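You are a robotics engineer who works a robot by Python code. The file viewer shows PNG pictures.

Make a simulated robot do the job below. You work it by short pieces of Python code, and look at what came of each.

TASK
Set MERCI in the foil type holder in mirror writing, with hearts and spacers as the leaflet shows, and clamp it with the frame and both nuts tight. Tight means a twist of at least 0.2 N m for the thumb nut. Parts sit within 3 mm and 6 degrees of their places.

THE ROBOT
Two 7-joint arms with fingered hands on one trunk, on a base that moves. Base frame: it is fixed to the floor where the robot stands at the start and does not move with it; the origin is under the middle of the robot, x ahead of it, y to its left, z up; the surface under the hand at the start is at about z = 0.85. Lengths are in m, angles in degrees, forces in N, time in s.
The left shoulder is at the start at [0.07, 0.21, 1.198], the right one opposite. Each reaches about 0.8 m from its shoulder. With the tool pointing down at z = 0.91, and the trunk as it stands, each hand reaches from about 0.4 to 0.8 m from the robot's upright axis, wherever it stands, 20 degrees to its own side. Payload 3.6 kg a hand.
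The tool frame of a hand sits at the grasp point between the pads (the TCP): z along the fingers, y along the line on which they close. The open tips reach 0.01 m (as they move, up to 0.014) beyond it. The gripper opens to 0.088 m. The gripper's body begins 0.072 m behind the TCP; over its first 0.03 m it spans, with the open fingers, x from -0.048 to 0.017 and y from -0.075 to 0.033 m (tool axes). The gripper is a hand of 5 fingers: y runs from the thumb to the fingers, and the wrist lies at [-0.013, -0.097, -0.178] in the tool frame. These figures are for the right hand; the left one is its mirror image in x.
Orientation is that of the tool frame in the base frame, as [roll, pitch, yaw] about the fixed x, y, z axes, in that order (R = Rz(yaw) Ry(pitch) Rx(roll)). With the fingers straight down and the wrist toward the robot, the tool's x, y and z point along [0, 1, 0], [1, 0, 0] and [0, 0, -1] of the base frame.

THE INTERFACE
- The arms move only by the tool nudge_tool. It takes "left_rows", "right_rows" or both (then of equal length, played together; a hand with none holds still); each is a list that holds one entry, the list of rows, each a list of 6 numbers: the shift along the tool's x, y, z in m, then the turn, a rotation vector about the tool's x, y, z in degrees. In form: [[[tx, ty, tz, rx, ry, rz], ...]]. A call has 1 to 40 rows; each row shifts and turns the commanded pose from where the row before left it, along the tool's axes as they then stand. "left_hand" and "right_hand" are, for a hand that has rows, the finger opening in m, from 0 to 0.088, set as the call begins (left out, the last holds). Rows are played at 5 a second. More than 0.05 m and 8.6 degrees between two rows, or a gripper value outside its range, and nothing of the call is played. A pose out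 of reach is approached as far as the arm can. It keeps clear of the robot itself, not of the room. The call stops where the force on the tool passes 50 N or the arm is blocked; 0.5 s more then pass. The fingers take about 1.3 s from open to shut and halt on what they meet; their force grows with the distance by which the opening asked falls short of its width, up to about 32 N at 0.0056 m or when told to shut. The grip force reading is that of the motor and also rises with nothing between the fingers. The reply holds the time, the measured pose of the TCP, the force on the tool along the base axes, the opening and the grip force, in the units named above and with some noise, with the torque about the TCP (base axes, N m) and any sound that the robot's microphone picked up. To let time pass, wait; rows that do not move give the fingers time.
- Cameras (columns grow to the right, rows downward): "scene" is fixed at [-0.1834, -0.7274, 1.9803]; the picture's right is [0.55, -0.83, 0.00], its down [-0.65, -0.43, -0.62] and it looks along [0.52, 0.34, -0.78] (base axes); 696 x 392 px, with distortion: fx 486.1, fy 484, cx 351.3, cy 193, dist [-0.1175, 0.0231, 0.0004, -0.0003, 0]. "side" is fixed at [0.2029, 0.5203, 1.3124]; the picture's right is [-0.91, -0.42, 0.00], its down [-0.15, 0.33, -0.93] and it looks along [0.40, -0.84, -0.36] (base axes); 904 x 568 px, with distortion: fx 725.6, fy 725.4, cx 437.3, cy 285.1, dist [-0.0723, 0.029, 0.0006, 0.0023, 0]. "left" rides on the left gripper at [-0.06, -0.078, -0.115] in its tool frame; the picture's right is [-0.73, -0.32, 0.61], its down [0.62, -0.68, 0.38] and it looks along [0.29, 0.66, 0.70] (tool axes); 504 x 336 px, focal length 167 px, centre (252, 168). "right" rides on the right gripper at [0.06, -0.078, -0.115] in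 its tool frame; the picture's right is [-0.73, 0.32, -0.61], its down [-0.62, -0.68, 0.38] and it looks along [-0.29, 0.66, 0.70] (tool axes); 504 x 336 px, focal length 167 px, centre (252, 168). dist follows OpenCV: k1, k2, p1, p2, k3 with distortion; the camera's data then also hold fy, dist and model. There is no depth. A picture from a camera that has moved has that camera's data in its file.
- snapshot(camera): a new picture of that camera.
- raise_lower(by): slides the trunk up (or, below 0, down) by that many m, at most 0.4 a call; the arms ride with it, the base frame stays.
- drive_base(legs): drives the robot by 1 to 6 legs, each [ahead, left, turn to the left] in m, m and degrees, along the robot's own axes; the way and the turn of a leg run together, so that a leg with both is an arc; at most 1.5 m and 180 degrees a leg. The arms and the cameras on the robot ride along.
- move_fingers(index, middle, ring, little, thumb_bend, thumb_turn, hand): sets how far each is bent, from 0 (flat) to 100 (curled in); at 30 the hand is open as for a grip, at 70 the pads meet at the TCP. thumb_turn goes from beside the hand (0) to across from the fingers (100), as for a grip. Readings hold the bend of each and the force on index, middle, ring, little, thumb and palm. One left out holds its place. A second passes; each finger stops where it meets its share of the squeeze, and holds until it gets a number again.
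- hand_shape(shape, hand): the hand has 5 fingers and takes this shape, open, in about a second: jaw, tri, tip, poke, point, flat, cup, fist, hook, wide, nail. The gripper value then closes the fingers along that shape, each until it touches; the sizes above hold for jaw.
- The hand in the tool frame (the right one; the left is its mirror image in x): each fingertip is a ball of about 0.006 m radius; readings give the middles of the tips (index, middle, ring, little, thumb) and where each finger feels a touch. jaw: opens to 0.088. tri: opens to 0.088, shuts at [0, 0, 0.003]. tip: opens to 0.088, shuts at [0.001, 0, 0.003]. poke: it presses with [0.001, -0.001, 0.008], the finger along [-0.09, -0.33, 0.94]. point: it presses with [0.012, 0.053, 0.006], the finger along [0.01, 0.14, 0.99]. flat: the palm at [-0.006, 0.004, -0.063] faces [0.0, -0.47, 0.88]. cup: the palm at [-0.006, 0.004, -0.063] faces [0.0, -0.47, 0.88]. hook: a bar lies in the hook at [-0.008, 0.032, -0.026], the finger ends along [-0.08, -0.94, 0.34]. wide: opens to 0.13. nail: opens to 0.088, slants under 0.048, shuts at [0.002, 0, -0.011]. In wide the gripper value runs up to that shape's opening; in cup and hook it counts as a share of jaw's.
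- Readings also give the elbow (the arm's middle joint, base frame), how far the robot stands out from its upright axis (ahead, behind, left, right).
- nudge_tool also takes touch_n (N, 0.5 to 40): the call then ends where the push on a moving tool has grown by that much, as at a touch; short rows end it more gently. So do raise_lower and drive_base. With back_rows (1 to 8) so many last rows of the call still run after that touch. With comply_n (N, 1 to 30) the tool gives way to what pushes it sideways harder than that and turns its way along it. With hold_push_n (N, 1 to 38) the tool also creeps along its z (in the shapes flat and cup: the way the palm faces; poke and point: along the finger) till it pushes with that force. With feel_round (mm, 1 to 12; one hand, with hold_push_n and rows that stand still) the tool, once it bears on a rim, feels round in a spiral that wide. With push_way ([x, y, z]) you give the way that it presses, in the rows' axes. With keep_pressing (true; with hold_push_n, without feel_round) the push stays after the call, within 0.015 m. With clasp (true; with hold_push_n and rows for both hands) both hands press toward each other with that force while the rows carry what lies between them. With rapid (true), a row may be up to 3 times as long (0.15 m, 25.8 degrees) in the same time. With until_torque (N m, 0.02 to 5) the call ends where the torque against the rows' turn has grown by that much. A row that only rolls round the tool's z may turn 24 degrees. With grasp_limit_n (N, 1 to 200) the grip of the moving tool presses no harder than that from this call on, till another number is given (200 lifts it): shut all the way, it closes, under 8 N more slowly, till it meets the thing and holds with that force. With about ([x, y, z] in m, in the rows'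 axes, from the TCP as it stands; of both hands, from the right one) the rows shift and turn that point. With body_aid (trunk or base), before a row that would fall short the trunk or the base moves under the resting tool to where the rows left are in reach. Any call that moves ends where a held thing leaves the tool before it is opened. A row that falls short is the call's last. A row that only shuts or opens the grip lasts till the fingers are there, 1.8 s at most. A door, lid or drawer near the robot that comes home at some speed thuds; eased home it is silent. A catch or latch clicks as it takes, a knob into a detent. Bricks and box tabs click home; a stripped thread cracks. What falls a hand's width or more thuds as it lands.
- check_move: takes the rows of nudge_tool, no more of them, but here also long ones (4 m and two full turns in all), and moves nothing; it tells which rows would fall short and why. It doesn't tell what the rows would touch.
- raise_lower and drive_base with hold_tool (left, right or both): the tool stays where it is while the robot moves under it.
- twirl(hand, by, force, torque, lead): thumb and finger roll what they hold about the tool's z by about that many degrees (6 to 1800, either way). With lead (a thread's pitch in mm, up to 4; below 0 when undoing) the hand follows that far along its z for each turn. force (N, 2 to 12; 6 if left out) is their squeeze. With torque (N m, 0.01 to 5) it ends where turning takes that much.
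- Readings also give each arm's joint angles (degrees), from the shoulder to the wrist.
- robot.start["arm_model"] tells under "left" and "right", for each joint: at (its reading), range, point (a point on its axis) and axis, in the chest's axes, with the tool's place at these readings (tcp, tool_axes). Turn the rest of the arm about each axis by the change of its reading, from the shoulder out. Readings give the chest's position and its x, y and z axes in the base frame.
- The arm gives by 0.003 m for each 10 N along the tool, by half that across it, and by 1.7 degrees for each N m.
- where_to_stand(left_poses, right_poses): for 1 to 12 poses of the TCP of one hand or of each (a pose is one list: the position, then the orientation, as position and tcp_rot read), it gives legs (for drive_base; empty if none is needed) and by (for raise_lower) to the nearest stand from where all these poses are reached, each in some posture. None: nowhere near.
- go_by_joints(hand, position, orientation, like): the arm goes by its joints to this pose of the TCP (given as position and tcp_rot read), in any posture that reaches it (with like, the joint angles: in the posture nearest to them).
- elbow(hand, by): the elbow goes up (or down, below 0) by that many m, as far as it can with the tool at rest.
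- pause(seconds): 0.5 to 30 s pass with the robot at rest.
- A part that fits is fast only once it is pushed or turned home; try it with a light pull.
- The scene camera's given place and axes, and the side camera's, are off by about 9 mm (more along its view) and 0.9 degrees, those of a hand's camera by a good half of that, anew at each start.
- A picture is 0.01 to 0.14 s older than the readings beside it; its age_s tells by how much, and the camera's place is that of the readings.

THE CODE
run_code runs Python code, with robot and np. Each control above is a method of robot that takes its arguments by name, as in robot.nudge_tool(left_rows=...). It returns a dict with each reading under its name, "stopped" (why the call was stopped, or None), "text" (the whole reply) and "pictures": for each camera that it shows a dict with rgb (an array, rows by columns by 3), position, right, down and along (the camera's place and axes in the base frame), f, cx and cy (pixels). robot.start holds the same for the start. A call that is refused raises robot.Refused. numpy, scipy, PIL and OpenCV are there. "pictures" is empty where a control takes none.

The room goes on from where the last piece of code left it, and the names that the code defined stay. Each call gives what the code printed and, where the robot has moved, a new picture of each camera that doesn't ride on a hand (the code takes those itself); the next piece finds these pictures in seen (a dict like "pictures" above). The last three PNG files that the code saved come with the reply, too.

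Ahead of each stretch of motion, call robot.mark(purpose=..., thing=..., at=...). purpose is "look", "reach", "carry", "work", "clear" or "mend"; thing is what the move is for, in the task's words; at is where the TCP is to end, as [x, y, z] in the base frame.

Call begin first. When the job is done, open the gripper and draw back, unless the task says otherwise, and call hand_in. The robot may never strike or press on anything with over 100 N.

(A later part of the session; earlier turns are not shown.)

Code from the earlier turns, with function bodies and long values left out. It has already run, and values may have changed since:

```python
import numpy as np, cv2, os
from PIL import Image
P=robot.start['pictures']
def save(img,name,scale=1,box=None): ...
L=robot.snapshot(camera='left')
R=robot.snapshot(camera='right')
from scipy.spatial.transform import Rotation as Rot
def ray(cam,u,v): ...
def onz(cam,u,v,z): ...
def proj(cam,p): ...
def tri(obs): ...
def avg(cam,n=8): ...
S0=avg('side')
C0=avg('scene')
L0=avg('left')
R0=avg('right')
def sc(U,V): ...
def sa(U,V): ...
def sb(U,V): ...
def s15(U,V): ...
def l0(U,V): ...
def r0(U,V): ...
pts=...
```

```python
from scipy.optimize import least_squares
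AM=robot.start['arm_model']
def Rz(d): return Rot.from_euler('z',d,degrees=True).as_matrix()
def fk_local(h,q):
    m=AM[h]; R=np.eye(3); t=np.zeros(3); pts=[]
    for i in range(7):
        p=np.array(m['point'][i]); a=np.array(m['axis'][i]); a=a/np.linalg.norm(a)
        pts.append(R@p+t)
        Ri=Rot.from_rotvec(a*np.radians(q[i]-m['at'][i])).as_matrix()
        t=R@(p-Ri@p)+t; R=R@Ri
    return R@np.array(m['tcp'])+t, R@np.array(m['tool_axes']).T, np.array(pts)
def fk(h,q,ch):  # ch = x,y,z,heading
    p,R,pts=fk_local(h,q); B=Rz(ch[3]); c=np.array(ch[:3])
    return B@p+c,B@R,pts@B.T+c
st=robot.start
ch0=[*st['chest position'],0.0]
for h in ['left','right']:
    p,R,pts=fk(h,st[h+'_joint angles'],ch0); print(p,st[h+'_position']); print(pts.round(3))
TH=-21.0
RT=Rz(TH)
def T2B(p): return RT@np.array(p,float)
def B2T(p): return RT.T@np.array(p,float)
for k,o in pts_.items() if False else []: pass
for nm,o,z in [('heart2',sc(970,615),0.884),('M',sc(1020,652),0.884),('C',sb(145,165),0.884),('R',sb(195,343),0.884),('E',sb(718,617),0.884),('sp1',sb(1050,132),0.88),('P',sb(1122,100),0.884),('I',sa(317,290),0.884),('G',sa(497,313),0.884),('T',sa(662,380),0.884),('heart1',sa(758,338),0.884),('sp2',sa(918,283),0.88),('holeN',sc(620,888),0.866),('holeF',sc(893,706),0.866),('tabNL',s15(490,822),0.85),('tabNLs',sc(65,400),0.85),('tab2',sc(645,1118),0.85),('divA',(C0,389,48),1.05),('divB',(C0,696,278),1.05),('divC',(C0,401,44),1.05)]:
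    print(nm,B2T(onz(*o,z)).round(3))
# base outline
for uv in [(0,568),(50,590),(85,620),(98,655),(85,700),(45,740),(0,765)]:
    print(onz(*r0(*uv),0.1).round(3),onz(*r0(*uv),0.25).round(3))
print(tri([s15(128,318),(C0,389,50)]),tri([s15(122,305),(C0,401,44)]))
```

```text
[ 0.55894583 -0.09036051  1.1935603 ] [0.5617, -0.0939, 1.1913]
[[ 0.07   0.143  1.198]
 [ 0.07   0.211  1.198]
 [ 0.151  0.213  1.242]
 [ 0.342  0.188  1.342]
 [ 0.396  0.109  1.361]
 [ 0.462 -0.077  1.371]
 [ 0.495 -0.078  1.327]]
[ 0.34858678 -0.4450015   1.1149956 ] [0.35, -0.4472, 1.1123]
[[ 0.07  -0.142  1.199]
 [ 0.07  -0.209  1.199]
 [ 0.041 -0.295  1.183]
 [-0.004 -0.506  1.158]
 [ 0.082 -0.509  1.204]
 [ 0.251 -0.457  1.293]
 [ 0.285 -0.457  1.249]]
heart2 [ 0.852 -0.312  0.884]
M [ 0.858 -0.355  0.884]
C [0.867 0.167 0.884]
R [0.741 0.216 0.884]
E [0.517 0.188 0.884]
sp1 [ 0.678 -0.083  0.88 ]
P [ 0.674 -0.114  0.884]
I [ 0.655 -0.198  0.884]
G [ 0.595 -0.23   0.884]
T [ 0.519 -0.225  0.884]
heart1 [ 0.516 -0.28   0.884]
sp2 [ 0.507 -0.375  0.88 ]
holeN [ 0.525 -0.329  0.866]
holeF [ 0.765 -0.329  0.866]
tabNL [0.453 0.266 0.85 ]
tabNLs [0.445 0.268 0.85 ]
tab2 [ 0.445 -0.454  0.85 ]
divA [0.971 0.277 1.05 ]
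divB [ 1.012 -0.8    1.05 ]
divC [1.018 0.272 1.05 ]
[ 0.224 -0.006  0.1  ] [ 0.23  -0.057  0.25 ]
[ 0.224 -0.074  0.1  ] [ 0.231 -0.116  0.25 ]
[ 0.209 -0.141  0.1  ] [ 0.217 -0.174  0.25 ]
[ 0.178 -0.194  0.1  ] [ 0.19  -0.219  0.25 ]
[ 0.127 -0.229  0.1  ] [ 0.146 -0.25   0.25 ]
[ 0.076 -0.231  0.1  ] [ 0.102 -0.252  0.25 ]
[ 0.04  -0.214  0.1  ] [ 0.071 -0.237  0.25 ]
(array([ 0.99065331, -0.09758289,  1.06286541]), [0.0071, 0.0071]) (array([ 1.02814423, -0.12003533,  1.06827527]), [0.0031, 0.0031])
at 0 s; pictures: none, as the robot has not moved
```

```python
from scipy.optimize import minimize
import time
# everything below in table frame (X ahead, Y left)
CAMT={'right':dict(p=np.array([0.06,-0.078,-0.115])),'left':dict(p=np.array([-0.06,-0.078,-0.115]))}
def rotm(e): return Rot.from_euler('xyz',e,degrees=True).as_matrix()
for h,c in [('left',L0),('right',R0)]:
    Rt=rotm(st[h+'_tcp_rot']); 
    CAMT[h]['R']=Rt.T@np.array([c['right'],c['down'],c['along']]).T
    print(CAMT[h]['R'].T.round(3),Rt.T@(c['position']-np.array(st[h+'_position'])))
from scipy.ndimage import distance_transform_edt, map_coordinates
MASK={}
m=np.zeros((336,504),np.uint8)
cv2.fillPoly(m,[(np.array([(1260,335),(1130,370),(900,325),(780,305),(640,370),(660,450),(650,530),(580,570),(545,640),(570,660),(720,580),(830,530),(960,670),(1000,800),(1020,840),(1260,840)])/2.5).astype(np.int32)],1)
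m[0,:]=m[-1,:]=1;m[:,0]=m[:,-1]=1
sd=distance_transform_edt(1-m)-distance_transform_edt(m)
MASK['right']=sd;MASK['left']=sd[:,::-1]
def fastR(a,t):
    c,s=np.cos(t),np.sin(t);x,y,z=a
    return np.array([[c+x*x*(1-c),x*y*(1-c)-z*s,x*z*(1-c)+y*s],[y*x*(1-c)+z*s,c+y*y*(1-c),y*z*(1-c)-x*s],[z*x*(1-c)-y*s,z*y*(1-c)+x*s,c+z*z*(1-c)]])
for h in AM:
    AM[h]['P']=np.array(AM[h]['point']);a=np.array(AM[h]['axis']);AM[h]['A']=a/np.linalg.norm(a,axis=1)[:,None]
def fk(h,q,ch):
    m=AM[h]; R=fastR((0,0,1),np.radians(ch[3])); t=np.array(ch[:3],float); pts=[]
    for i in range(7):
        p=m['P'][i]; pts.append(R@p+t)
        Ri=fastR(m['A'][i],np.radians(q[i]-m['at'][i]))
        t=R@(p-Ri@p)+t; R=R@Ri
    return R@np.array(m['tcp'])+t, R@np.array(m['tool_axes']).T, np.array(pts)
def boxd(P,c,half,R=np.eye(3)):
    d=np.abs((P-c)@R)-half
    return np.linalg.norm(np.maximum(d,0),axis=-1)+np.minimum(d.max(-1),0)
LF_up=np.array([-0.5,0,0.866]);LF_n=np.array([0.866,0,0.5]);LF_c=np.array([0.827,-0.084,0.996])
LF_R=np.array([LF_n,[0,1,0],LF_up]).T
def envd(P):
    d=[boxd(P,LF_c,np.array([0.003,0.21,0.152]),LF_R),boxd(P,np.array([0.995,-0.6,0.95]),np.array([0.03,0.88,0.115]))]
    for Yg in (0.041,-0.209):  # gussets: triangle (0.712,0.865),(0.902,0.865),(0.785,1.07)
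        A=np.array([0.712,0.865]);B=np.array([0.785,1.07]);n=np.array([-(B-A)[1],(B-A)[0]]);n/=np.linalg.norm(n)
        e=np.maximum(np.maximum((P[:,[0,2]]-A)@n,(P-LF_c)@LF_n),0)
        d.append(np.hypot(e,P[:,1]-Yg))
    return np.min(d,0)
def body(h,p,R,pts):
    s=1 if h=='right' else -1
    hs=np.array([[0,-0.05,0,0.01],[0.005,0.05,0,0.01],[-0.035,0.05,-0.005,0.012],[0,0.045,-0.04,0.015],[-0.035,0.04,-0.05,0.015],[0,-0.05,-0.04,0.015],[-0.015,0.01,-0.08,0.035],[-0.015,-0.04,-0.10,0.04],[0.06,-0.078,-0.115,0.025],[-0.013,-0.07,-0.14,0.045],[-0.013,-0.097,-0.178,0.05]])
    P=(hs[:,:3]*[s,1,1])@R.T+p; r=hs[:,3]
    t=np.linspace(0,1,6)[:,None]
    return np.vstack([P,pts[3]*(1-t)+pts[5]*t,pts[1]*(1-t)+pts[3]*t]),np.r_[r,[0.055]*6,[0.06]*6]
G=np.array([LF_c+a*np.array([0,1,0])+b*LF_up for a in(-0.19,0,0.19) for b in(-0.13,0,0.13)])
def lookq(h,q,ch):
    p,R,pts=fk(h,q,ch); c=p+R@CAMT[h]['p']; Rc=R@CAMT[h]['R']
    def pr(P):
        v=(P-c)@Rc; z=np.maximum(v[:,2],0.01); return np.stack([167*v[:,0]/z+252,167*v[:,1]/z+168],1)
    uv=pr(G); du=(pr(G+[0,0.001,0])-uv); dv=(pr(G+0.001*LF_up)-uv)
    sv=np.linalg.svd(np.stack([du,dv],2),compute_uv=False)[:,1]*np.sign((c-LF_c)@LF_n)
    cl=np.clip(uv,0,[503,335]); vis=map_coordinates(MASK[h],[cl[:,1],cl[:,0]],order=1)-np.linalg.norm(uv-cl,axis=1)
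    P,r=body(h,p,R,pts)
    return sv,vis,(envd(P)-r),p,R,c,uv
def optlook(h,hd,n=8,X=0.13,Y=(-0.15,0.05)):
    rg=np.array(AM[h]['range'])+[4,-4]; best=[]
    rng=np.random.default_rng(0)
    for k in range(n):
        x0=np.r_[rng.uniform(70,110),rng.uniform(0,40),rng.uniform(-100,100),rng.uniform(10,40),rng.uniform(-150,150),rng.uniform(-80,80),rng.uniform(-170,170),np.mean(Y)*100,135]
        def res(x):
            sv,vis,cl,p,R,c,uv=lookq(h,x[:7],[X,x[7]/100,x[8]/100,hd])
            return np.r_[np.maximum(0.9-sv,0),np.log1p(np.maximum(5-vis,0)/30),np.maximum(0.035-cl,0)*60]
        r=least_squares(res,x0,bounds=(np.r_[rg[:,0],Y[0]*100,110],np.r_[rg[:,1],Y[1]*100,139]),max_nfev=60)
        best.append((r.cost,r.x))
    best.sort(key=lambda a:a[0]); return best
t0=time.time()
RES={}
for h in ['right','left']:
    b=optlook(h,0,14); RES[h]=b
    for cst,x in b[:4]:
        sv,vis,cl,p,R,c,uv=lookq(h,x[:7],[0.13,x[7]/100,x[8]/100,0])
        print(h,round(cst,2),x.round(0),'\n  sv',sv.round(2),'vis',vis.round(0),cl.min().round(3),'p',p.round(3),'c',c.round(3))
print(time.time()-t0)
```

```text
[[-0.725 -0.324  0.608]
 [ 0.624 -0.682  0.381]
 [ 0.291  0.656  0.697]] [-0.05889937 -0.0780006  -0.11486701]
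[[-0.726  0.324 -0.607]
 [-0.624 -0.682  0.382]
 [-0.29   0.656  0.697]] [ 0.05970037 -0.0776     -0.1145923 ]
Traceback (most recent call last):
  File "code5", line 72, in <module>
    b=optlook(h,0,14); RES[h]=b
  File "code5", line 66, in optlook
    r=least_squares(res,x0,bounds=(np.r_[rg[:,0],Y[0]*100,110],np.r_[rg[:,1],Y[1]*100,139]),max_nfev=60)
ValueError: Initial guess is outside of provided bounds
at 0 s; pictures: none, as the robot has not moved
```

```python
def optlook(h,hd,n=8,X=0.13,Y=(-0.15,0.05)):
    rg=np.array(AM[h]['range'])+[4,-4]; best=[]
    rng=np.random.default_rng(0)
    lo,hi=np.r_[rg[:,0],Y[0]*100,110],np.r_[rg[:,1],Y[1]*100,139]
    s=1 if h=='left' else -1
    for k in range(n):
        x0=np.r_[rng.uniform(70,110),rng.uniform(0,40),rng.uniform(-100,100),rng.uniform(10,40),rng.uniform(-150,150),rng.uniform(-80,80),rng.uniform(-170,170),np.mean(Y)*100,135]
        x0=np.clip(x0,lo+0.1,hi-0.1)
        def res(x):
            sv,vis,cl,p,R,c,uv=lookq(h,x[:7],[X,x[7]/100,x[8]/100,hd])
            return np.r_[np.maximum(0.9-sv,0),np.log1p(np.maximum(5-vis,0)/30),np.maximum(0.035-cl,0)*60]
        r=least_squares(res,x0,bounds=(lo,hi),max_nfev=60)
        best.append((r.cost,r.x))
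    best.sort(key=lambda a:a[0]); return best
t0=time.time()
RES={}
for h in ['right','left']:
    b=optlook(h,0,14); RES[h]=b
    for cst,x in b[:4]:
        sv,vis,cl,p,R,c,uv=lookq(h,x[:7],[0.13,x[7]/100,x[8]/100,0])
        print(h,round(cst,2),x.round(0),'\n  sv',sv.round(2),'vis',vis.round(0),cl.min().round(3),'p',p.round(3),'c',c.round(3))
print(time.time()-t0)
```

```text
right 1.83 [  77.   26.  -64.   60. -104.   47. -110.   -8.  134.] 
  sv [0.14 0.29 0.78 0.13 0.25 0.6  0.1  0.16 0.29] vis [17. 20.  2.  1. 17.  2. 22. 55.  3.] 0.079 p [ 0.863 -0.167  1.222] c [ 0.797 -0.206  1.352]
right 1.99 [  79.    7.  -12.   25. -146.   64.  -80.    5.  138.] 
  sv [0.2  0.37 0.78 0.18 0.33 0.66 0.14 0.22 0.36] vis [  3.   7.  -3. -31.  -3.  -2.   2.  40. -10.] 0.095 p [ 0.929 -0.126  1.257] c [ 0.889 -0.192  1.387]
right 2.26 [ 73.  23. -58.  28. -54.  49. 137. -15. 139.] 
  sv [0.14 0.3  1.02 0.09 0.15 0.28 0.06 0.08 0.12] vis [ 13.  11.   5.  74.  97.  24. 110.  69.   2.] 0.093 p [ 0.873 -0.325  1.202] c [ 0.759 -0.38   1.286]
right 2.49 [ 71.  11. -65.  11.  96. -77. 134. -15. 139.] 
  sv [0.17 0.31 0.58 0.09 0.12 0.17 0.05 0.06 0.08] vis [86. 34. 43. 33.  1. 16.  9. 33. -6.] 0.033 p [ 0.806 -0.314  1.053] c [ 0.835 -0.427  1.149]
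left 1.49 [ 82.  -8.  51.   6. -37. -69. 112. -15. 138.] 
  sv [0.15 0.23 0.39 0.19 0.36 0.78 0.22 0.42 0.97] vis [ 14.   0.   1.  13. -10.   9.  64.  60.  43.] 0.034 p [ 0.866 -0.069  1.143] c [ 0.881 -0.003  1.278]
left 1.88 [ 83.  10.  -6.  19.  45. -50. 161.  -2. 139.] 
  sv [0.1  0.13 0.17 0.16 0.24 0.33 0.27 0.49 0.87] vis [25. 13. -5. 61. 54. 36.  1.  2.  3.] 0.221 p [0.972 0.228 1.346] c [0.868 0.332 1.381]
left 2.11 [  91.   11. -102.   41.   88.  -72. -168.   -8.  139.] 
  sv [0.1  0.15 0.24 0.12 0.21 0.4  0.15 0.27 0.66] vis [30. 46.  1. -2. -9. -1. 30. 11. 14.] 0.034 p [0.854 0.061 1.176] c [0.831 0.109 1.317]
left 2.72 [  75.    4.   36.   19. -147.   63. -118.   -3.  130.] 
  sv [0.08 0.1  0.13 0.13 0.2  0.3  0.24 0.5  1.07] vis [  3.  30.   4.  -8.  30.   3. -34. -33.   2.] 0.059 p [0.916 0.133 1.181] c [0.869 0.253 1.261]
10.813223600387573
at 0 s; pictures: none, as the robot has not moved
```

```python
def ortho(cam,X,Y,z,half,res=0.0002,halfY=None,interp=cv2.INTER_CUBIC):
    hy=halfY or half
    nx=int(round(2*half/res)); ny=int(round(2*hy/res))
    xs=X+half-(np.arange(nx)+0.5)*res; ys=Y+hy-(np.arange(ny)+0.5)*res
    XX,YY=np.meshgrid(xs,ys,indexing='ij')
    Pw=np.stack([XX.ravel(),YY.ravel(),np.full(XX.size,z)],1)@RT.T
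    uv=(proj(cam,Pw)-0.5).astype(np.float32).reshape(nx,ny,2)
    return cv2.remap(cam['rgb'],uv[...,0],uv[...,1],interp)
PC={'E':(0.517,0.188),'R':(0.741,0.216),'C':(0.867,0.167),'sp1':(0.678,-0.083),'P':(0.674,-0.114),'I':(0.655,-0.198),'G':(0.595,-0.23),'T':(0.519,-0.225),'heart1':(0.516,-0.28),'sp2':(0.507,-0.375),'heart2':(0.852,-0.312),'M':(0.858,-0.355)}
def sheet(names,cams,fn,z=0.884,half=0.028,res=0.00025):
    rows=[]
    for c in cams:
        r=[]
        for n in names:
            im=ortho(c,*PC[n],z,half,res).copy(); cv2.putText(im,n,(4,16),0,0.5,(255,255,255),1); im[:,-1]=255; im[-1]=255; r.append(im)
        rows.append(np.hstack(r))
    Image.fromarray(np.vstack(rows)).save(fn)
ks=list(PC)
sheet(ks[:6],[S0,C0,L0,R0],'a.png');sheet(ks[6:],[S0,C0,R0],'b.png')
```

```text
at 0 s; pictures: a.png, b.png
```

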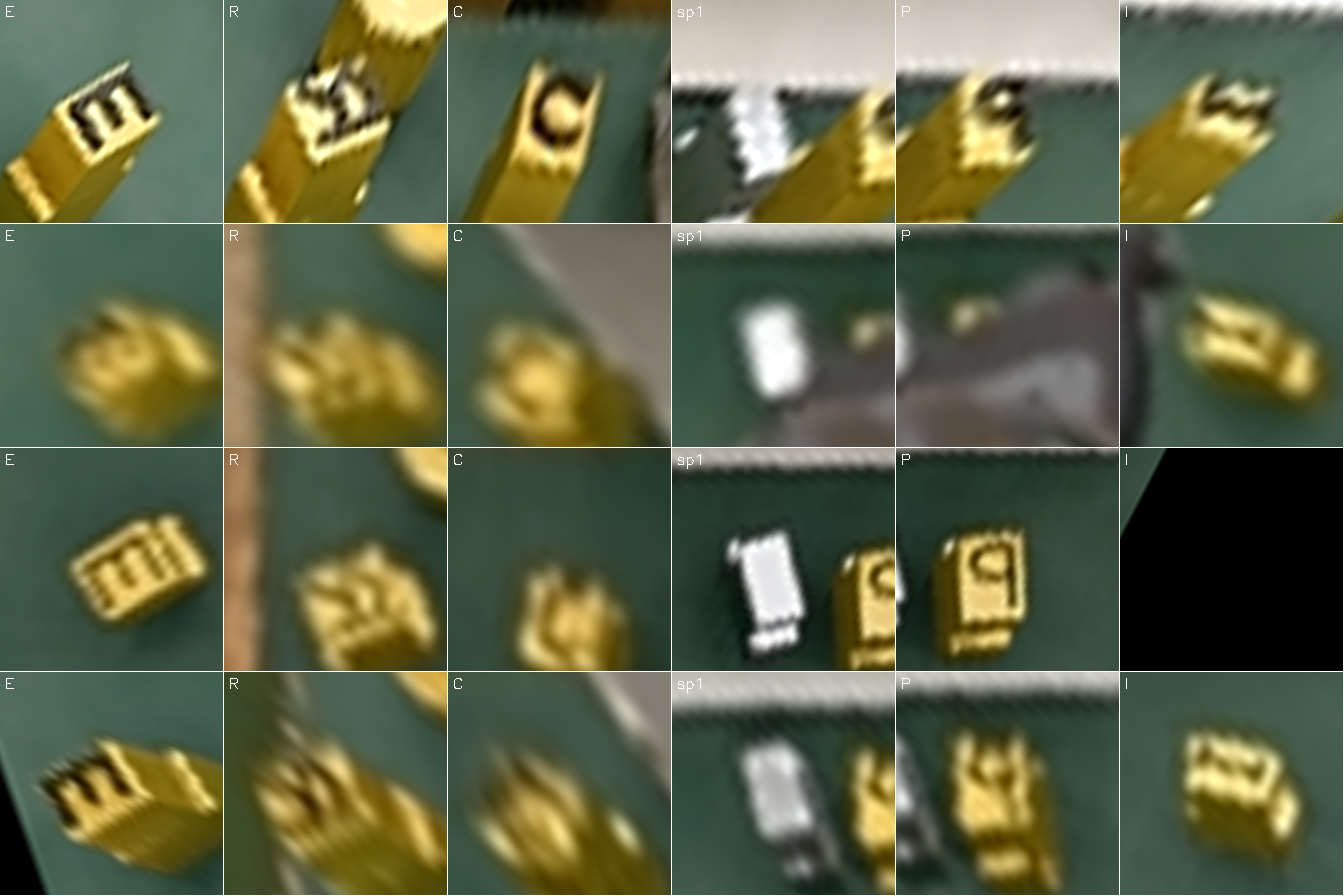

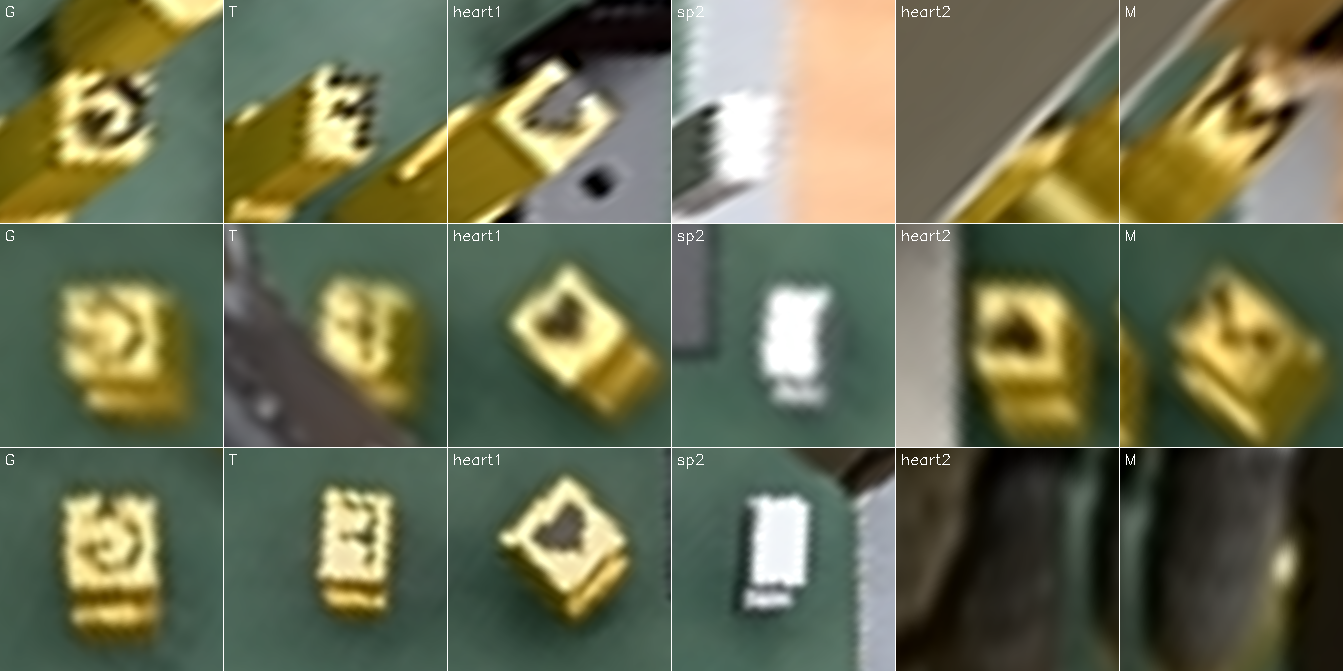

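```python
def Rdown(yaw,lean=0,side=0):
    # tool straight down, tool y at angle yaw from +X ; lean about tool x, side about tool y
    R=Rz(yaw)@np.array([[0,1,0],[1,0,0],[0,0,-1.]]).T
    return R@Rot.from_rotvec([lean,side,0],degrees=True).as_matrix()
def logR(R):
    c=np.clip((np.trace(R)-1)/2,-1,1);t=np.arccos(c)
    if t>3.1: return Rot.from_matrix(R).as_rotvec()
    v=np.array([R[2,1]-R[1,2],R[0,2]-R[2,0],R[1,0]-R[0,1]])/2
    return v*(t/np.sin(t) if t>1e-6 else 1)
def fkJ(h,q,ch):
    m=AM[h]; R=fastR((0,0,1),np.radians(ch[3])); t=np.array(ch[:3],float); pts=[];ax=[]
    for i in range(7):
        p=m['P'][i]; pts.append(R@p+t); ax.append(R@m['A'][i])
        Ri=fastR(m['A'][i],np.radians(q[i]-m['at'][i]))
        t=R@(p-Ri@p)+t; R=R@Ri
    p=R@np.array(m['tcp'])+t; pts=np.array(pts);ax=np.array(ax)
    return p,R@np.array(m['tool_axes']).T,pts,np.vstack([np.cross(ax,p-pts).T,ax.T*0.2])
def ik(h,p,R,ch,q0,it=60,mg=2):
    rg=np.array(AM[h]['range'])+[mg,-mg]; q=np.clip(np.array(q0,float),rg[:,0],rg[:,1])
    for i in range(it):
        pp,RR,pts,J=fkJ(h,q,ch); e=np.r_[p-pp,0.2*logR(R@RR.T)]
        n=np.linalg.norm(e)
        if n<5e-4: break
        e=e*min(1,0.08/n); act=np.ones(7,bool)
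        for k in range(3):
            Ja=J*act; dq=np.degrees(Ja.T@np.linalg.solve(Ja@Ja.T+2e-4*np.eye(6),e))
            bad=((q<=rg[:,0]+1e-6)&(dq<0))|((q>=rg[:,1]-1e-6)&(dq>0))
            if not bad.any(): break
            act&=~bad
        q=np.clip(q+dq,rg[:,0],rg[:,1])
    return q,n
QN={'right':np.array([10,50,50,90,60,-60,0.]),'left':np.array([10,50,-50,90,-60,-60,0.])}
def yawrange(h,p,ch,lean=0):
    ang=np.degrees(np.arctan2(p[1]-ch[1]-(0.21 if h=='left' else -0.21),p[0]-ch[0]))
    y0=round(ang/10)*10
    q0,n=ik(h,p,Rdown(y0,lean),ch,QN[h],200)
    if n>2e-3: return None
    out=[]
    for s in(-1,1):
        q=q0;y=y0
        while abs(y)<270:
            q2,n=ik(h,p,Rdown(y+10*s,lean),ch,q,80)
            if n>2e-3: break
            q=q2;y+=10*s
        out.append(y)
    return out
t0=time.time()
for cz in (1.1,1.2,1.3):
    ch=[0.13,-0.05,cz,0]
    print(cz)
    for h,l in [('left',['E','R','C','sp1']),('right',['sp1','I','heart1','sp2','heart2','M'])]:
        print(' ',h,'holder',yawrange(h,np.array([0.586,-0.01,0.895]),ch),[(n,yawrange(h,np.array([*PC[n],0.88]),ch)) for n in l])
print(time.time()-t0)
```

```text
1.1
  left holder None [('E', None), ('R', [-90, 80]), ('C', [-30, 50]), ('sp1', None)]
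  right holder [-70, 150] [('sp1', [-70, 130]), ('I', [-90, 130]), ('heart1', None), ('sp2', None), ('heart2', [-60, 40]), ('M', [-60, 20])]
1.2
  left holder None [('E', [-240, 30]), ('R', [-90, 90]), ('C', [-20, 30]), ('sp1', None)]
  right holder [-70, 170] [('sp1', [-80, 130]), ('I', [-100, 140]), ('heart1', [-30, 240]), ('sp2', [-40, 210]), ('heart2', [-50, 20]), ('M', [-40, 10])]
1.3
  left holder [-180, 20] [('E', [-240, 60]), ('R', [-70, 100]), ('C', None), ('sp1', [-110, 30])]
  right holder [-10, 160] [('sp1', [-40, 120]), ('I', [-50, 140]), ('heart1', [-60, 240]), ('sp2', [-70, 220]), ('heart2', None), ('M', None)]
6.141576528549194
at 0 s; pictures: none, as the robot has not moved
```

```python
from scipy.optimize import differential_evolution
def fkv(h,Q,CH):
    m=AM[h];N=len(Q); R=Rot.from_euler('z',CH[:,3:4],degrees=True).as_matrix(); t=CH[:,:3].copy(); pts=[]
    for i in range(7):
        p=m['P'][i]; pts.append(R@p+t)
        Ri=Rot.from_rotvec(np.radians(Q[:,i]-m['at'][i])[:,None]*m['A'][i]).as_matrix()
        t=np.einsum('nij,nj->ni',R,p-Ri@p)+t; R=R@Ri
    return R@np.array(m['tcp'])+t, R@np.array(m['tool_axes']).T, np.stack(pts,1)
HS=np.array([[0,-0.05,0,0.01],[0.005,0.05,0,0.01],[-0.035,0.05,-0.005,0.012],[0,0.045,-0.04,0.015],[-0.035,0.04,-0.05,0.015],[0,-0.05,-0.04,0.015],[-0.015,0.01,-0.08,0.035],[-0.015,-0.04,-0.10,0.04],[0.06,-0.078,-0.115,0.025],[-0.013,-0.07,-0.14,0.045],[-0.013,-0.097,-0.178,0.05]])
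def clearv(h,p,R,pts):
    s=1 if h=='right' else -1
    P=np.einsum('nij,kj->nki',R,HS[:,:3]*[s,1,1])+p[:,None]
    t=np.linspace(0,1,6)[None,:,None]
    P=np.concatenate([P,pts[:,3:4]*(1-t)+pts[:,5:6]*t,pts[:,1:2]*(1-t)+pts[:,3:4]*t],1); r=np.r_[HS[:,3],[0.055]*6,[0.06]*6]
    return envd(P.reshape(-1,3)).reshape(len(p),-1)-r
def lookv(h,Q,CH):
    p,R,pts=fkv(h,Q,CH); c=p+R@CAMT[h]['p']; Rc=R@CAMT[h]['R']
    def pr(P):
        v=np.einsum('nkj,nji->nki',P[None]-c[:,None],Rc); z=np.maximum(v[...,2],0.01); return np.stack([167*v[...,0]/z+252,167*v[...,1]/z+168],-1)
    uv=pr(G); du=pr(G+[0,0.001,0])-uv; dv=pr(G+0.001*LF_up)-uv
    sv=np.linalg.svd(np.stack([du,dv],-1),compute_uv=False)[...,1]*np.sign((c-LF_c)@LF_n)[:,None]
    cl=np.clip(uv,0,[503,335]); vis=map_coordinates(MASK[h],[cl[...,1],cl[...,0]],order=1)-np.linalg.norm(uv-cl,axis=-1)
    return sv,vis,clearv(h,p,R,pts).min(1),p,R,c
def delook(h,hd=(0,0.01),seed=0,Y=(-0.12,0.0),w=0.0):
    rg=np.array(AM[h]['range'])+[4,-4]
    b=[tuple(r) for r in rg]+[Y,(1.15,1.39),hd]
    qc=np.array(st[h+'_joint angles'])
    def f(x):
        x=x.T; CH=np.stack([np.full(len(x),0.135),x[:,7],x[:,8],x[:,9]],1)
        sv,vis,cl,p,R,c=lookv(h,x[:,:7],CH)
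        return (-np.log(np.clip(sv,0.01,0.8))).mean(1)+1.0*np.log1p(np.maximum(4-vis,0)/15).mean(1)+np.maximum(0.035-cl,0)*60+2*np.maximum(0.1-(c-LF_c)@LF_n,0)*5+w*np.abs(x[:,:7]-qc).sum(1)/100
    r=differential_evolution(f,b,vectorized=True,updating='deferred',popsize=25,maxiter=350,seed=seed,polish=False,tol=1e-4,mutation=(0.4,0.9),recombination=0.9)
    x=r.x; sv,vis,cl,p,R,c=lookv(h,x[None,:7],np.array([[0.135,*x[7:]]]))
    print(h,round(r.fun,2),x[:7].round(0),x[7:].round(3),'\n  sv',sv[0].round(2),'vis',vis[0].round(0),cl.round(3),'p',p[0].round(3),'c',c[0].round(3),'z',R[0][:,2].round(2),'y',R[0][:,1].round(2))
    return x
t0=time.time()
XS={}
for h in ['left','right']:
    for s in range(3): XS[h,s]=delook(h,seed=s,w=0.05*s)
print(time.time()-t0)
```

```text
left 1.08 [  91.   -1. -103.   12.  119.  -73.   91.] [-0.12   1.316  0.   ] 
  sv [0.16 0.25 0.44 0.19 0.36 0.81 0.2  0.37 0.81] vis [52. 35.  4. 13.  4. 20. 25. 17.  4.] [0.035] p [ 0.847 -0.07   1.142] c [ 0.878 -0.027  1.284] z [ 0.06 -0.82 -0.57] y [ 0.27  0.57 -0.78]
left 1.36 [  97.   -0. -135.   18.  -28.   68.  -89.] [-0.12  1.31  0.  ] 
  sv [0.15 0.25 0.43 0.19 0.36 0.8  0.21 0.38 0.82] vis [50. 34.  4. 13.  4. 21. 26. 18.  4.] [0.035] p [ 0.848 -0.068  1.142] c [ 0.878 -0.022  1.283] z [ 0.07 -0.82 -0.56] y [ 0.26  0.56 -0.79]
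left 1.62 [  97.    1. -129.   22.  -38.   67.  -76.] [-0.12   1.318  0.003] 
  sv [0.15 0.24 0.41 0.19 0.35 0.76 0.21 0.38 0.8 ] vis [42. 19.  4. 16.  4. 14. 40. 31. 32.] [0.035] p [ 0.851 -0.069  1.149] c [ 0.88  -0.018  1.289] z [ 0.17 -0.81 -0.57] y [ 0.13  0.59 -0.8 ]
right 1.07 [  91.    3. -102.   11.  119.  -76.   86.] [-0.     1.317  0.009] 
  sv [0.21 0.38 0.8  0.2  0.36 0.81 0.16 0.26 0.45] vis [26. 18.  4. 13.  4. 20. 53. 35.  4.] [0.035] p [ 0.848 -0.097  1.141] c [ 0.881 -0.14   1.283] z [ 0.04  0.81 -0.58] y [ 0.25 -0.57 -0.78]
right 1.53 [  90.    5. -100.   16.  -66.   74.  -87.] [-0.     1.331  0.01 ] 
  sv [0.21 0.37 0.77 0.2  0.36 0.8  0.16 0.26 0.45] vis [32. 24. 17. 14.  4. 16. 50. 30.  4.] [0.035] p [ 0.848 -0.094  1.145] c [ 0.882 -0.137  1.286] z [ 0.08  0.81 -0.59] y [ 0.2  -0.59 -0.78]
right 1.64 [ 79.  -3.  17.  10.   1. -77.  79.] [-0.     1.383  0.008] 
  sv [0.2  0.37 0.8  0.19 0.36 0.8  0.16 0.25 0.44] vis [25. 17.  4. 13.  4. 20. 51. 35.  4.] [0.035] p [ 0.847 -0.099  1.143] c [ 0.878 -0.143  1.284] z [ 0.06  0.82 -0.57] y [ 0.26 -0.57 -0.78]
12.737865209579468
at 0 s; pictures: none, as the robot has not moved
```

```python
def delook2(h,cz,Y=-0.08,mg=0.04,seed=0,elb=18):
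    rg=np.array(AM[h]['range'])+[4,-4]; rg[3,0]=elb
    qc=np.array([91,-1,-103,20,119,-73,91])
    b=[(max(r[0],q-50),min(r[1],q+50)) for r,q in zip(rg,qc)]
    def f(x):
        x=x.T; CH=np.tile([0.135,Y,cz,0],(len(x),1))
        sv,vis,cl,p,R,c=lookv(h,x[:,:7],CH)
        return (-np.log(np.clip(sv,0.01,0.8))).mean(1)+1.0*np.log1p(np.maximum(4-vis,0)/15).mean(1)+np.maximum(mg-cl,0)*60
    r=differential_evolution(f,b,vectorized=True,updating='deferred',popsize=20,maxiter=200,seed=seed,polish=False,tol=1e-4,mutation=(0.4,0.9),recombination=0.9)
    x=r.x; sv,vis,cl,p,R,c=lookv(h,x[None,:7],np.array([[0.135,Y,cz,0]]))
    print(h,cz,round(r.fun,2),x[:7].round(0),'\n  sv',sv[0].round(2),'vis',vis[0].round(0),cl.round(3),'p',p[0].round(3),'c',c[0].round(3),'z',R[0][:,2].round(2),'y',R[0][:,1].round(2))
    return x,p[0],R[0]
LK={cz:delook2('left',cz) for cz in (1.198,1.25,1.3)}
def pose6(p,R):
    return [float(a) for a in T2B(p)]+[float(a) for a in Rot.from_matrix(RT@R).as_euler('xyz',degrees=True)]
w=robot.where_to_stand(left_poses=[pose6(*LK[1.198][1:]),pose6([0.867,0.167,0.88],Rdown(-10)),pose6([0.517,0.188,0.88],Rdown(-60)),pose6([0.586,-0.01,0.9],Rdown(0))],right_poses=[pose6([0.858,-0.355,0.88],Rdown(-45)),pose6([0.516,-0.28,0.88],Rdown(45)),pose6([0.586,-0.01,0.9],Rdown(0))])
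print(w)
```

```text
left 1.198 1.24 [ 112.   -1. -141.   18.  156.  -60.   45.] 
  sv [0.13 0.23 0.48 0.15 0.3  0.8  0.15 0.28 0.68] vis [69. 75.  4.  3.  5.  4.  4. 38.  4.] [0.084] p [ 0.873 -0.019  1.196] c [ 0.825 -0.018  1.34 ] z [ 0.01 -0.61 -0.79] y [ 0.91  0.32 -0.24]
left 1.25 1.22 [ 103.    0. -105.   18.  113.  -62.   50.] 
  sv [0.14 0.25 0.53 0.16 0.31 0.83 0.15 0.27 0.62] vis [73. 77.  4.  5.  4.  4.  4. 39.  4.] [0.093] p [ 0.876 -0.033  1.203] c [ 0.83  -0.039  1.347] z [-0.01 -0.56 -0.83] y [ 0.92  0.32 -0.24]
left 1.3 1.21 [ 97.  -1. -88.  18.  93. -62.  51.] 
  sv [0.14 0.26 0.57 0.16 0.32 0.84 0.14 0.27 0.58] vis [75. 78.  4.  6.  4.  4.  4. 39.  4.] [0.095] p [ 0.878 -0.042  1.208] c [ 0.833 -0.054  1.352] z [-0.02 -0.53 -0.85] y [ 0.92  0.32 -0.23]
{'stopped': None, 'text': 'legs: None\nby: None', 'legs': None, 'by': None, 'pictures': {}}
at 0 s; pictures: scene, side
```

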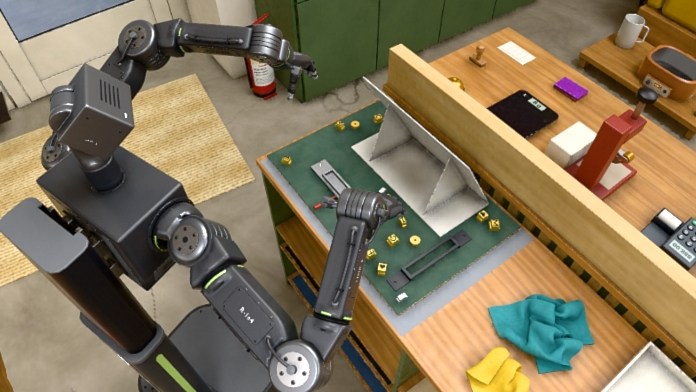

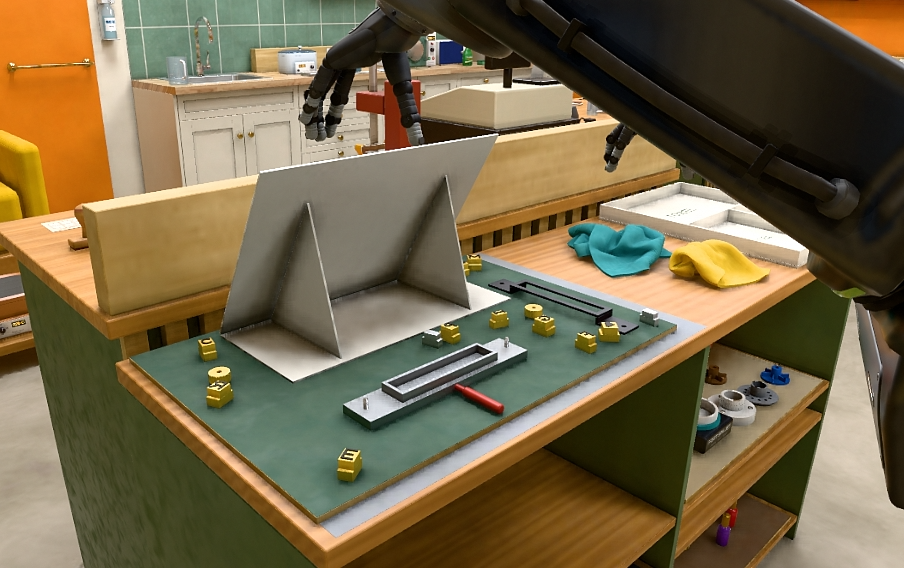

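```python
d=T2B([0.135,-0.08,0])[:2]-np.array([-0.0013,-0.0004]); turn=-21.2
v=(Rz(-0.2-turn/2)@np.r_[d,0])[:2]/np.sinc(np.radians(turn/2)/np.pi)
print(v)
robot.mark(purpose='look',thing='leaflet',at=[float(a) for a in T2B([0.695,-0.174,1.19])])
r=robot.drive_base(legs=[[float(v[0]),float(v[1]),turn]])
print(r['text'])
def state(r,h): return B2T(r[h+'_position']),RT.T@rotm(r[h+'_tcp_rot'])
def chest(r):
    c=B2T(r['chest position']); a=r['chest axes'][0]; return [c[0],c[1],c[2],np.degrees(np.arctan2(a[1],a[0]))-TH]
print(chest(r),state(r,'left'),state(r,'right'))
LAST=r
```

```text
[ 0.11986922 -0.10342916]
clock: 2.0
left_position: [0.5842, -0.4134, 1.1896]
left_tcp_rot: [-179.7, -0.3, 68.9]
left_wrist_force: [-0.4, 0.5, 0.0]
left_wrist_torque: [0.0, -0.01, 0.01]
left_finger_gap: 0.0879
left_grasp_force: 0.0
left_shape: jaw
left_bend: [30.0, 30.0, 30.0, 30.0, 30.0, 97.0]
left_finger forces: [0.0, 0.0, 0.0, 0.0, 0.0, 0.0]
left_fingertips: [[-0.005, 0.0488, 0.0027], [0.0084, 0.0504, 0.0029], [0.0226, 0.0498, 0.0003], [0.0356, 0.0487, -0.0159], [0.0, -0.0503, 0.0006]]
left_joint angles: [118.5, 0.9, -96.9, 72.4, 83.9, -80.9, 72.6]
left_elbow: [0.4791, -0.0727, 1.3425]
right_position: [0.2607, -0.6677, 1.1127]
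right_tcp_rot: [-179.8, -0.2, 68.8]
right_wrist_force: [-0.2, -0.6, 0.3]
right_wrist_torque: [0.01, -0.03, 0.01]
right_finger_gap: 0.0877
right_grasp_force: 0.0
right_shape: jaw
right_bend: [30.0, 30.0, 30.0, 30.0, 30.0, 97.0]
right_finger forces: [0.1, 0.1, 0.1, 0.0, 0.1, 0.1]
right_fingertips: [[0.0054, 0.0492, 0.0025], [-0.0086, 0.0495, 0.0034], [-0.0227, 0.0499, 0.0001], [-0.0363, 0.0479, -0.0159], [0.0006, -0.0501, 0.001]]
right_joint angles: [-61.6, 68.7, 89.1, 126.4, 87.2, -81.0, 15.3]
right_elbow: [-0.0952, -0.5955, 1.1577]
trunk travel left (down, up): [-0.734, 0.206]
robot x, y, heading: [0.0921, -0.1254, -21.1]
stands out: [0.626, 0.267, 0.267, 0.568]
chest position: [0.095, -0.1279, 1.1982]
chest axes: [[0.9329, -0.3602, -0.0029], [0.3602, 0.9329, 0.0032], [0.0015, -0.004, 1.0]]
[np.float64(0.13452540126407808), np.float64(-0.0853599813421886), np.float64(1.1982), np.float64(-0.11196542715723723)] (array([ 0.693547  , -0.17658359,  1.1896    ]), array([[ 0.0017453 ,  0.99998482, -0.00522682],
       [ 0.99998477, -0.00171789,  0.00524502],
       [ 0.00523596, -0.00523589, -0.99997258]])) (array([ 0.4826667 , -0.52992513,  1.1127    ]), array([[ 0.00349063,  0.99998786, -0.00347845],
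       [ 0.99998782, -0.00347845,  0.00350279],
       [ 0.00349065, -0.00349063, -0.99998782]]))
at 2 s; pictures: scene, side
```

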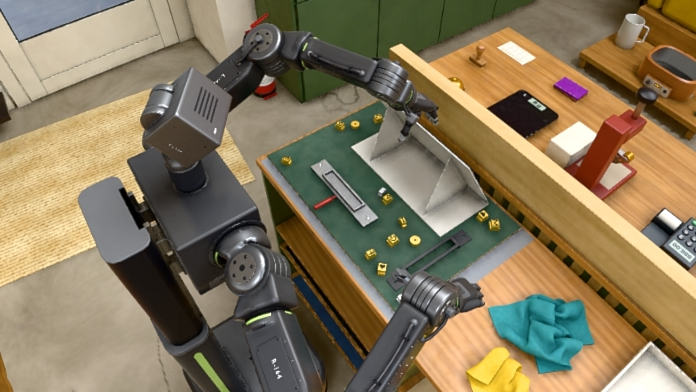

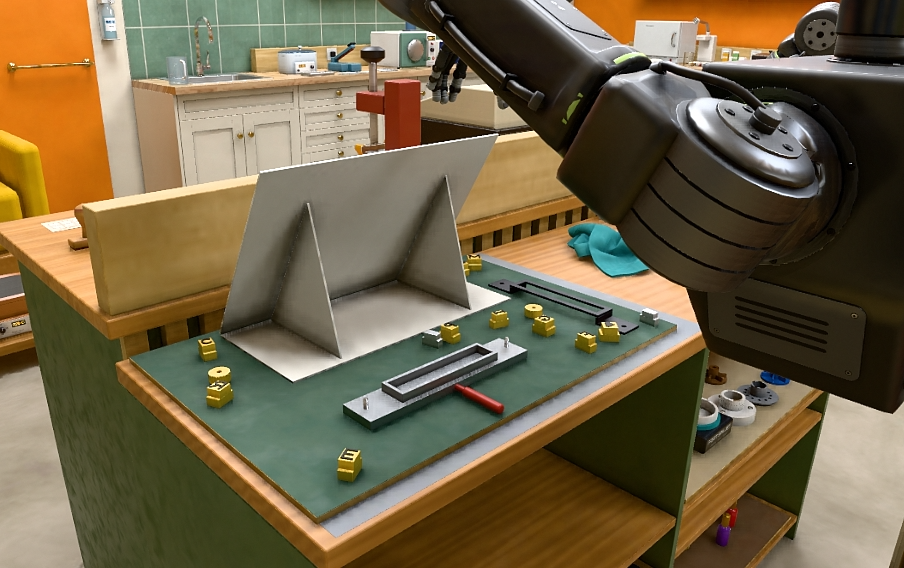

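```python
from scipy.spatial.transform import Slerp
from scipy.ndimage import gaussian_filter1d
S1=avg('side',4);C1=avg('scene',6);L1=avg('left',4);R1=avg('right',4)
def mkpath(wps,vmax=0.04,wmax=7.5,blend=0.6,ease=1.5,endslow=None):
    # wps: list of (p,R), first is the present pose. returns list of poses, one per row
    ps=np.array([w[0] for w in wps],float); Rs=Rot.from_matrix([w[1] for w in wps])
    seg=[max(np.linalg.norm(ps[i+1]-ps[i])/vmax,np.degrees((Rs[i].inv()*Rs[i+1]).magnitude())/wmax,1e-4) for i in range(len(ps)-1)]
    s=np.r_[0,np.cumsum(seg)]; Ltot=s[-1]
    ds=0.02; pad=4*blend+0.1
    t=np.arange(-pad,Ltot+pad+ds,ds); tc=np.clip(t,0,Ltot)
    P=np.stack([np.interp(tc,s,ps[:,k]) for k in range(3)],1); Q=Slerp(s,Rs)(tc).as_quat()
    for i in range(1,len(Q)):
        if Q[i]@Q[i-1]<0: Q[i]*=-1
    if blend>0:
        P=gaussian_filter1d(P,blend/ds,axis=0,mode='nearest');Q=gaussian_filter1d(Q,blend/ds,axis=0,mode='nearest')
    a,b=-1.0*blend,Ltot+1.3*blend
    n=max(1,int(np.ceil(b-a)))
    tt=np.linspace(a,b,n+1)[1:]
    out=[(np.array([np.interp(x,t,P[:,k]) for k in range(3)]),Rot.from_quat([np.interp(x,t,Q[:,k]) for k in range(4)]).as_matrix()) for x in tt]
    out[-1]=(ps[-1].copy(),np.array(wps[-1][1]))
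    return out
def torows(start,poses):
    p,R=start; rows=[]
    for p2,R2 in poses:
        rows.append([float(a) for a in np.r_[R.T@(p2-p),Rot.from_matrix(R.T@R2).as_rotvec(degrees=True)]]); p,R=p2,R2
    return rows
def simpath(h,poses,r=None,verbose=True):
    r=r or LAST; q=np.array(r[h+'_joint angles']); ch=chest(r); cl=[];er=[];qs=[]
    for p,R in poses:
        q,n=ik(h,p,R,ch,q,60,0); pp,RR,pts=fk(h,q,ch)
        cl.append(clearv(h,pp[None],RR[None],pts[None]).min());er.append(n);qs.append(q)
    if verbose: print('min clear',np.round(min(cl),3),'at',int(np.argmin(cl)),'of',len(poses),'max err',np.round(max(er),4),'q end',q.round(0))
    return np.array(qs),np.array(cl),np.array(er)
x,pl,Rl=delook2('left',1.198,Y=-0.085,elb=22)
s0=state(LAST,'left')
poses=mkpath([s0,(pl,Rl)])
simpath('left',poses)
c=robot.check_move(left_rows=[torows(s0,poses)]); print(c['text'])
save(L1['rgb'],'a.png',2.5);save(R1['rgb'],'b.png',2.5)
```

```text
left 1.198 1.19 [ 107.    1. -118.   22.  135.  -73.  101.] 
  sv [0.14 0.22 0.39 0.17 0.32 0.74 0.19 0.35 0.81] vis [40. 25.  4.  9.  1. 22. 19. 13.  4.] [0.04] p [ 0.847 -0.059  1.152] c [ 0.864 -0.01   1.294] z [ 0.14 -0.83 -0.54] y [ 0.3   0.55 -0.78]
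min clear 0.025 at 5 of 14 max err 0.0005 q end [101.   2. -87.  23. 103. -78. 104.]
every row is in reach
left fingertips at the last pose, as now bent (base frame): [[0.795, -0.34, 1.116], [0.784, -0.335, 1.11], [0.772, -0.327, 1.107], [0.763, -0.31, 1.113], [0.744, -0.377, 1.192]]
at 2 s; pictures: scene, side, a.png, b.png
```

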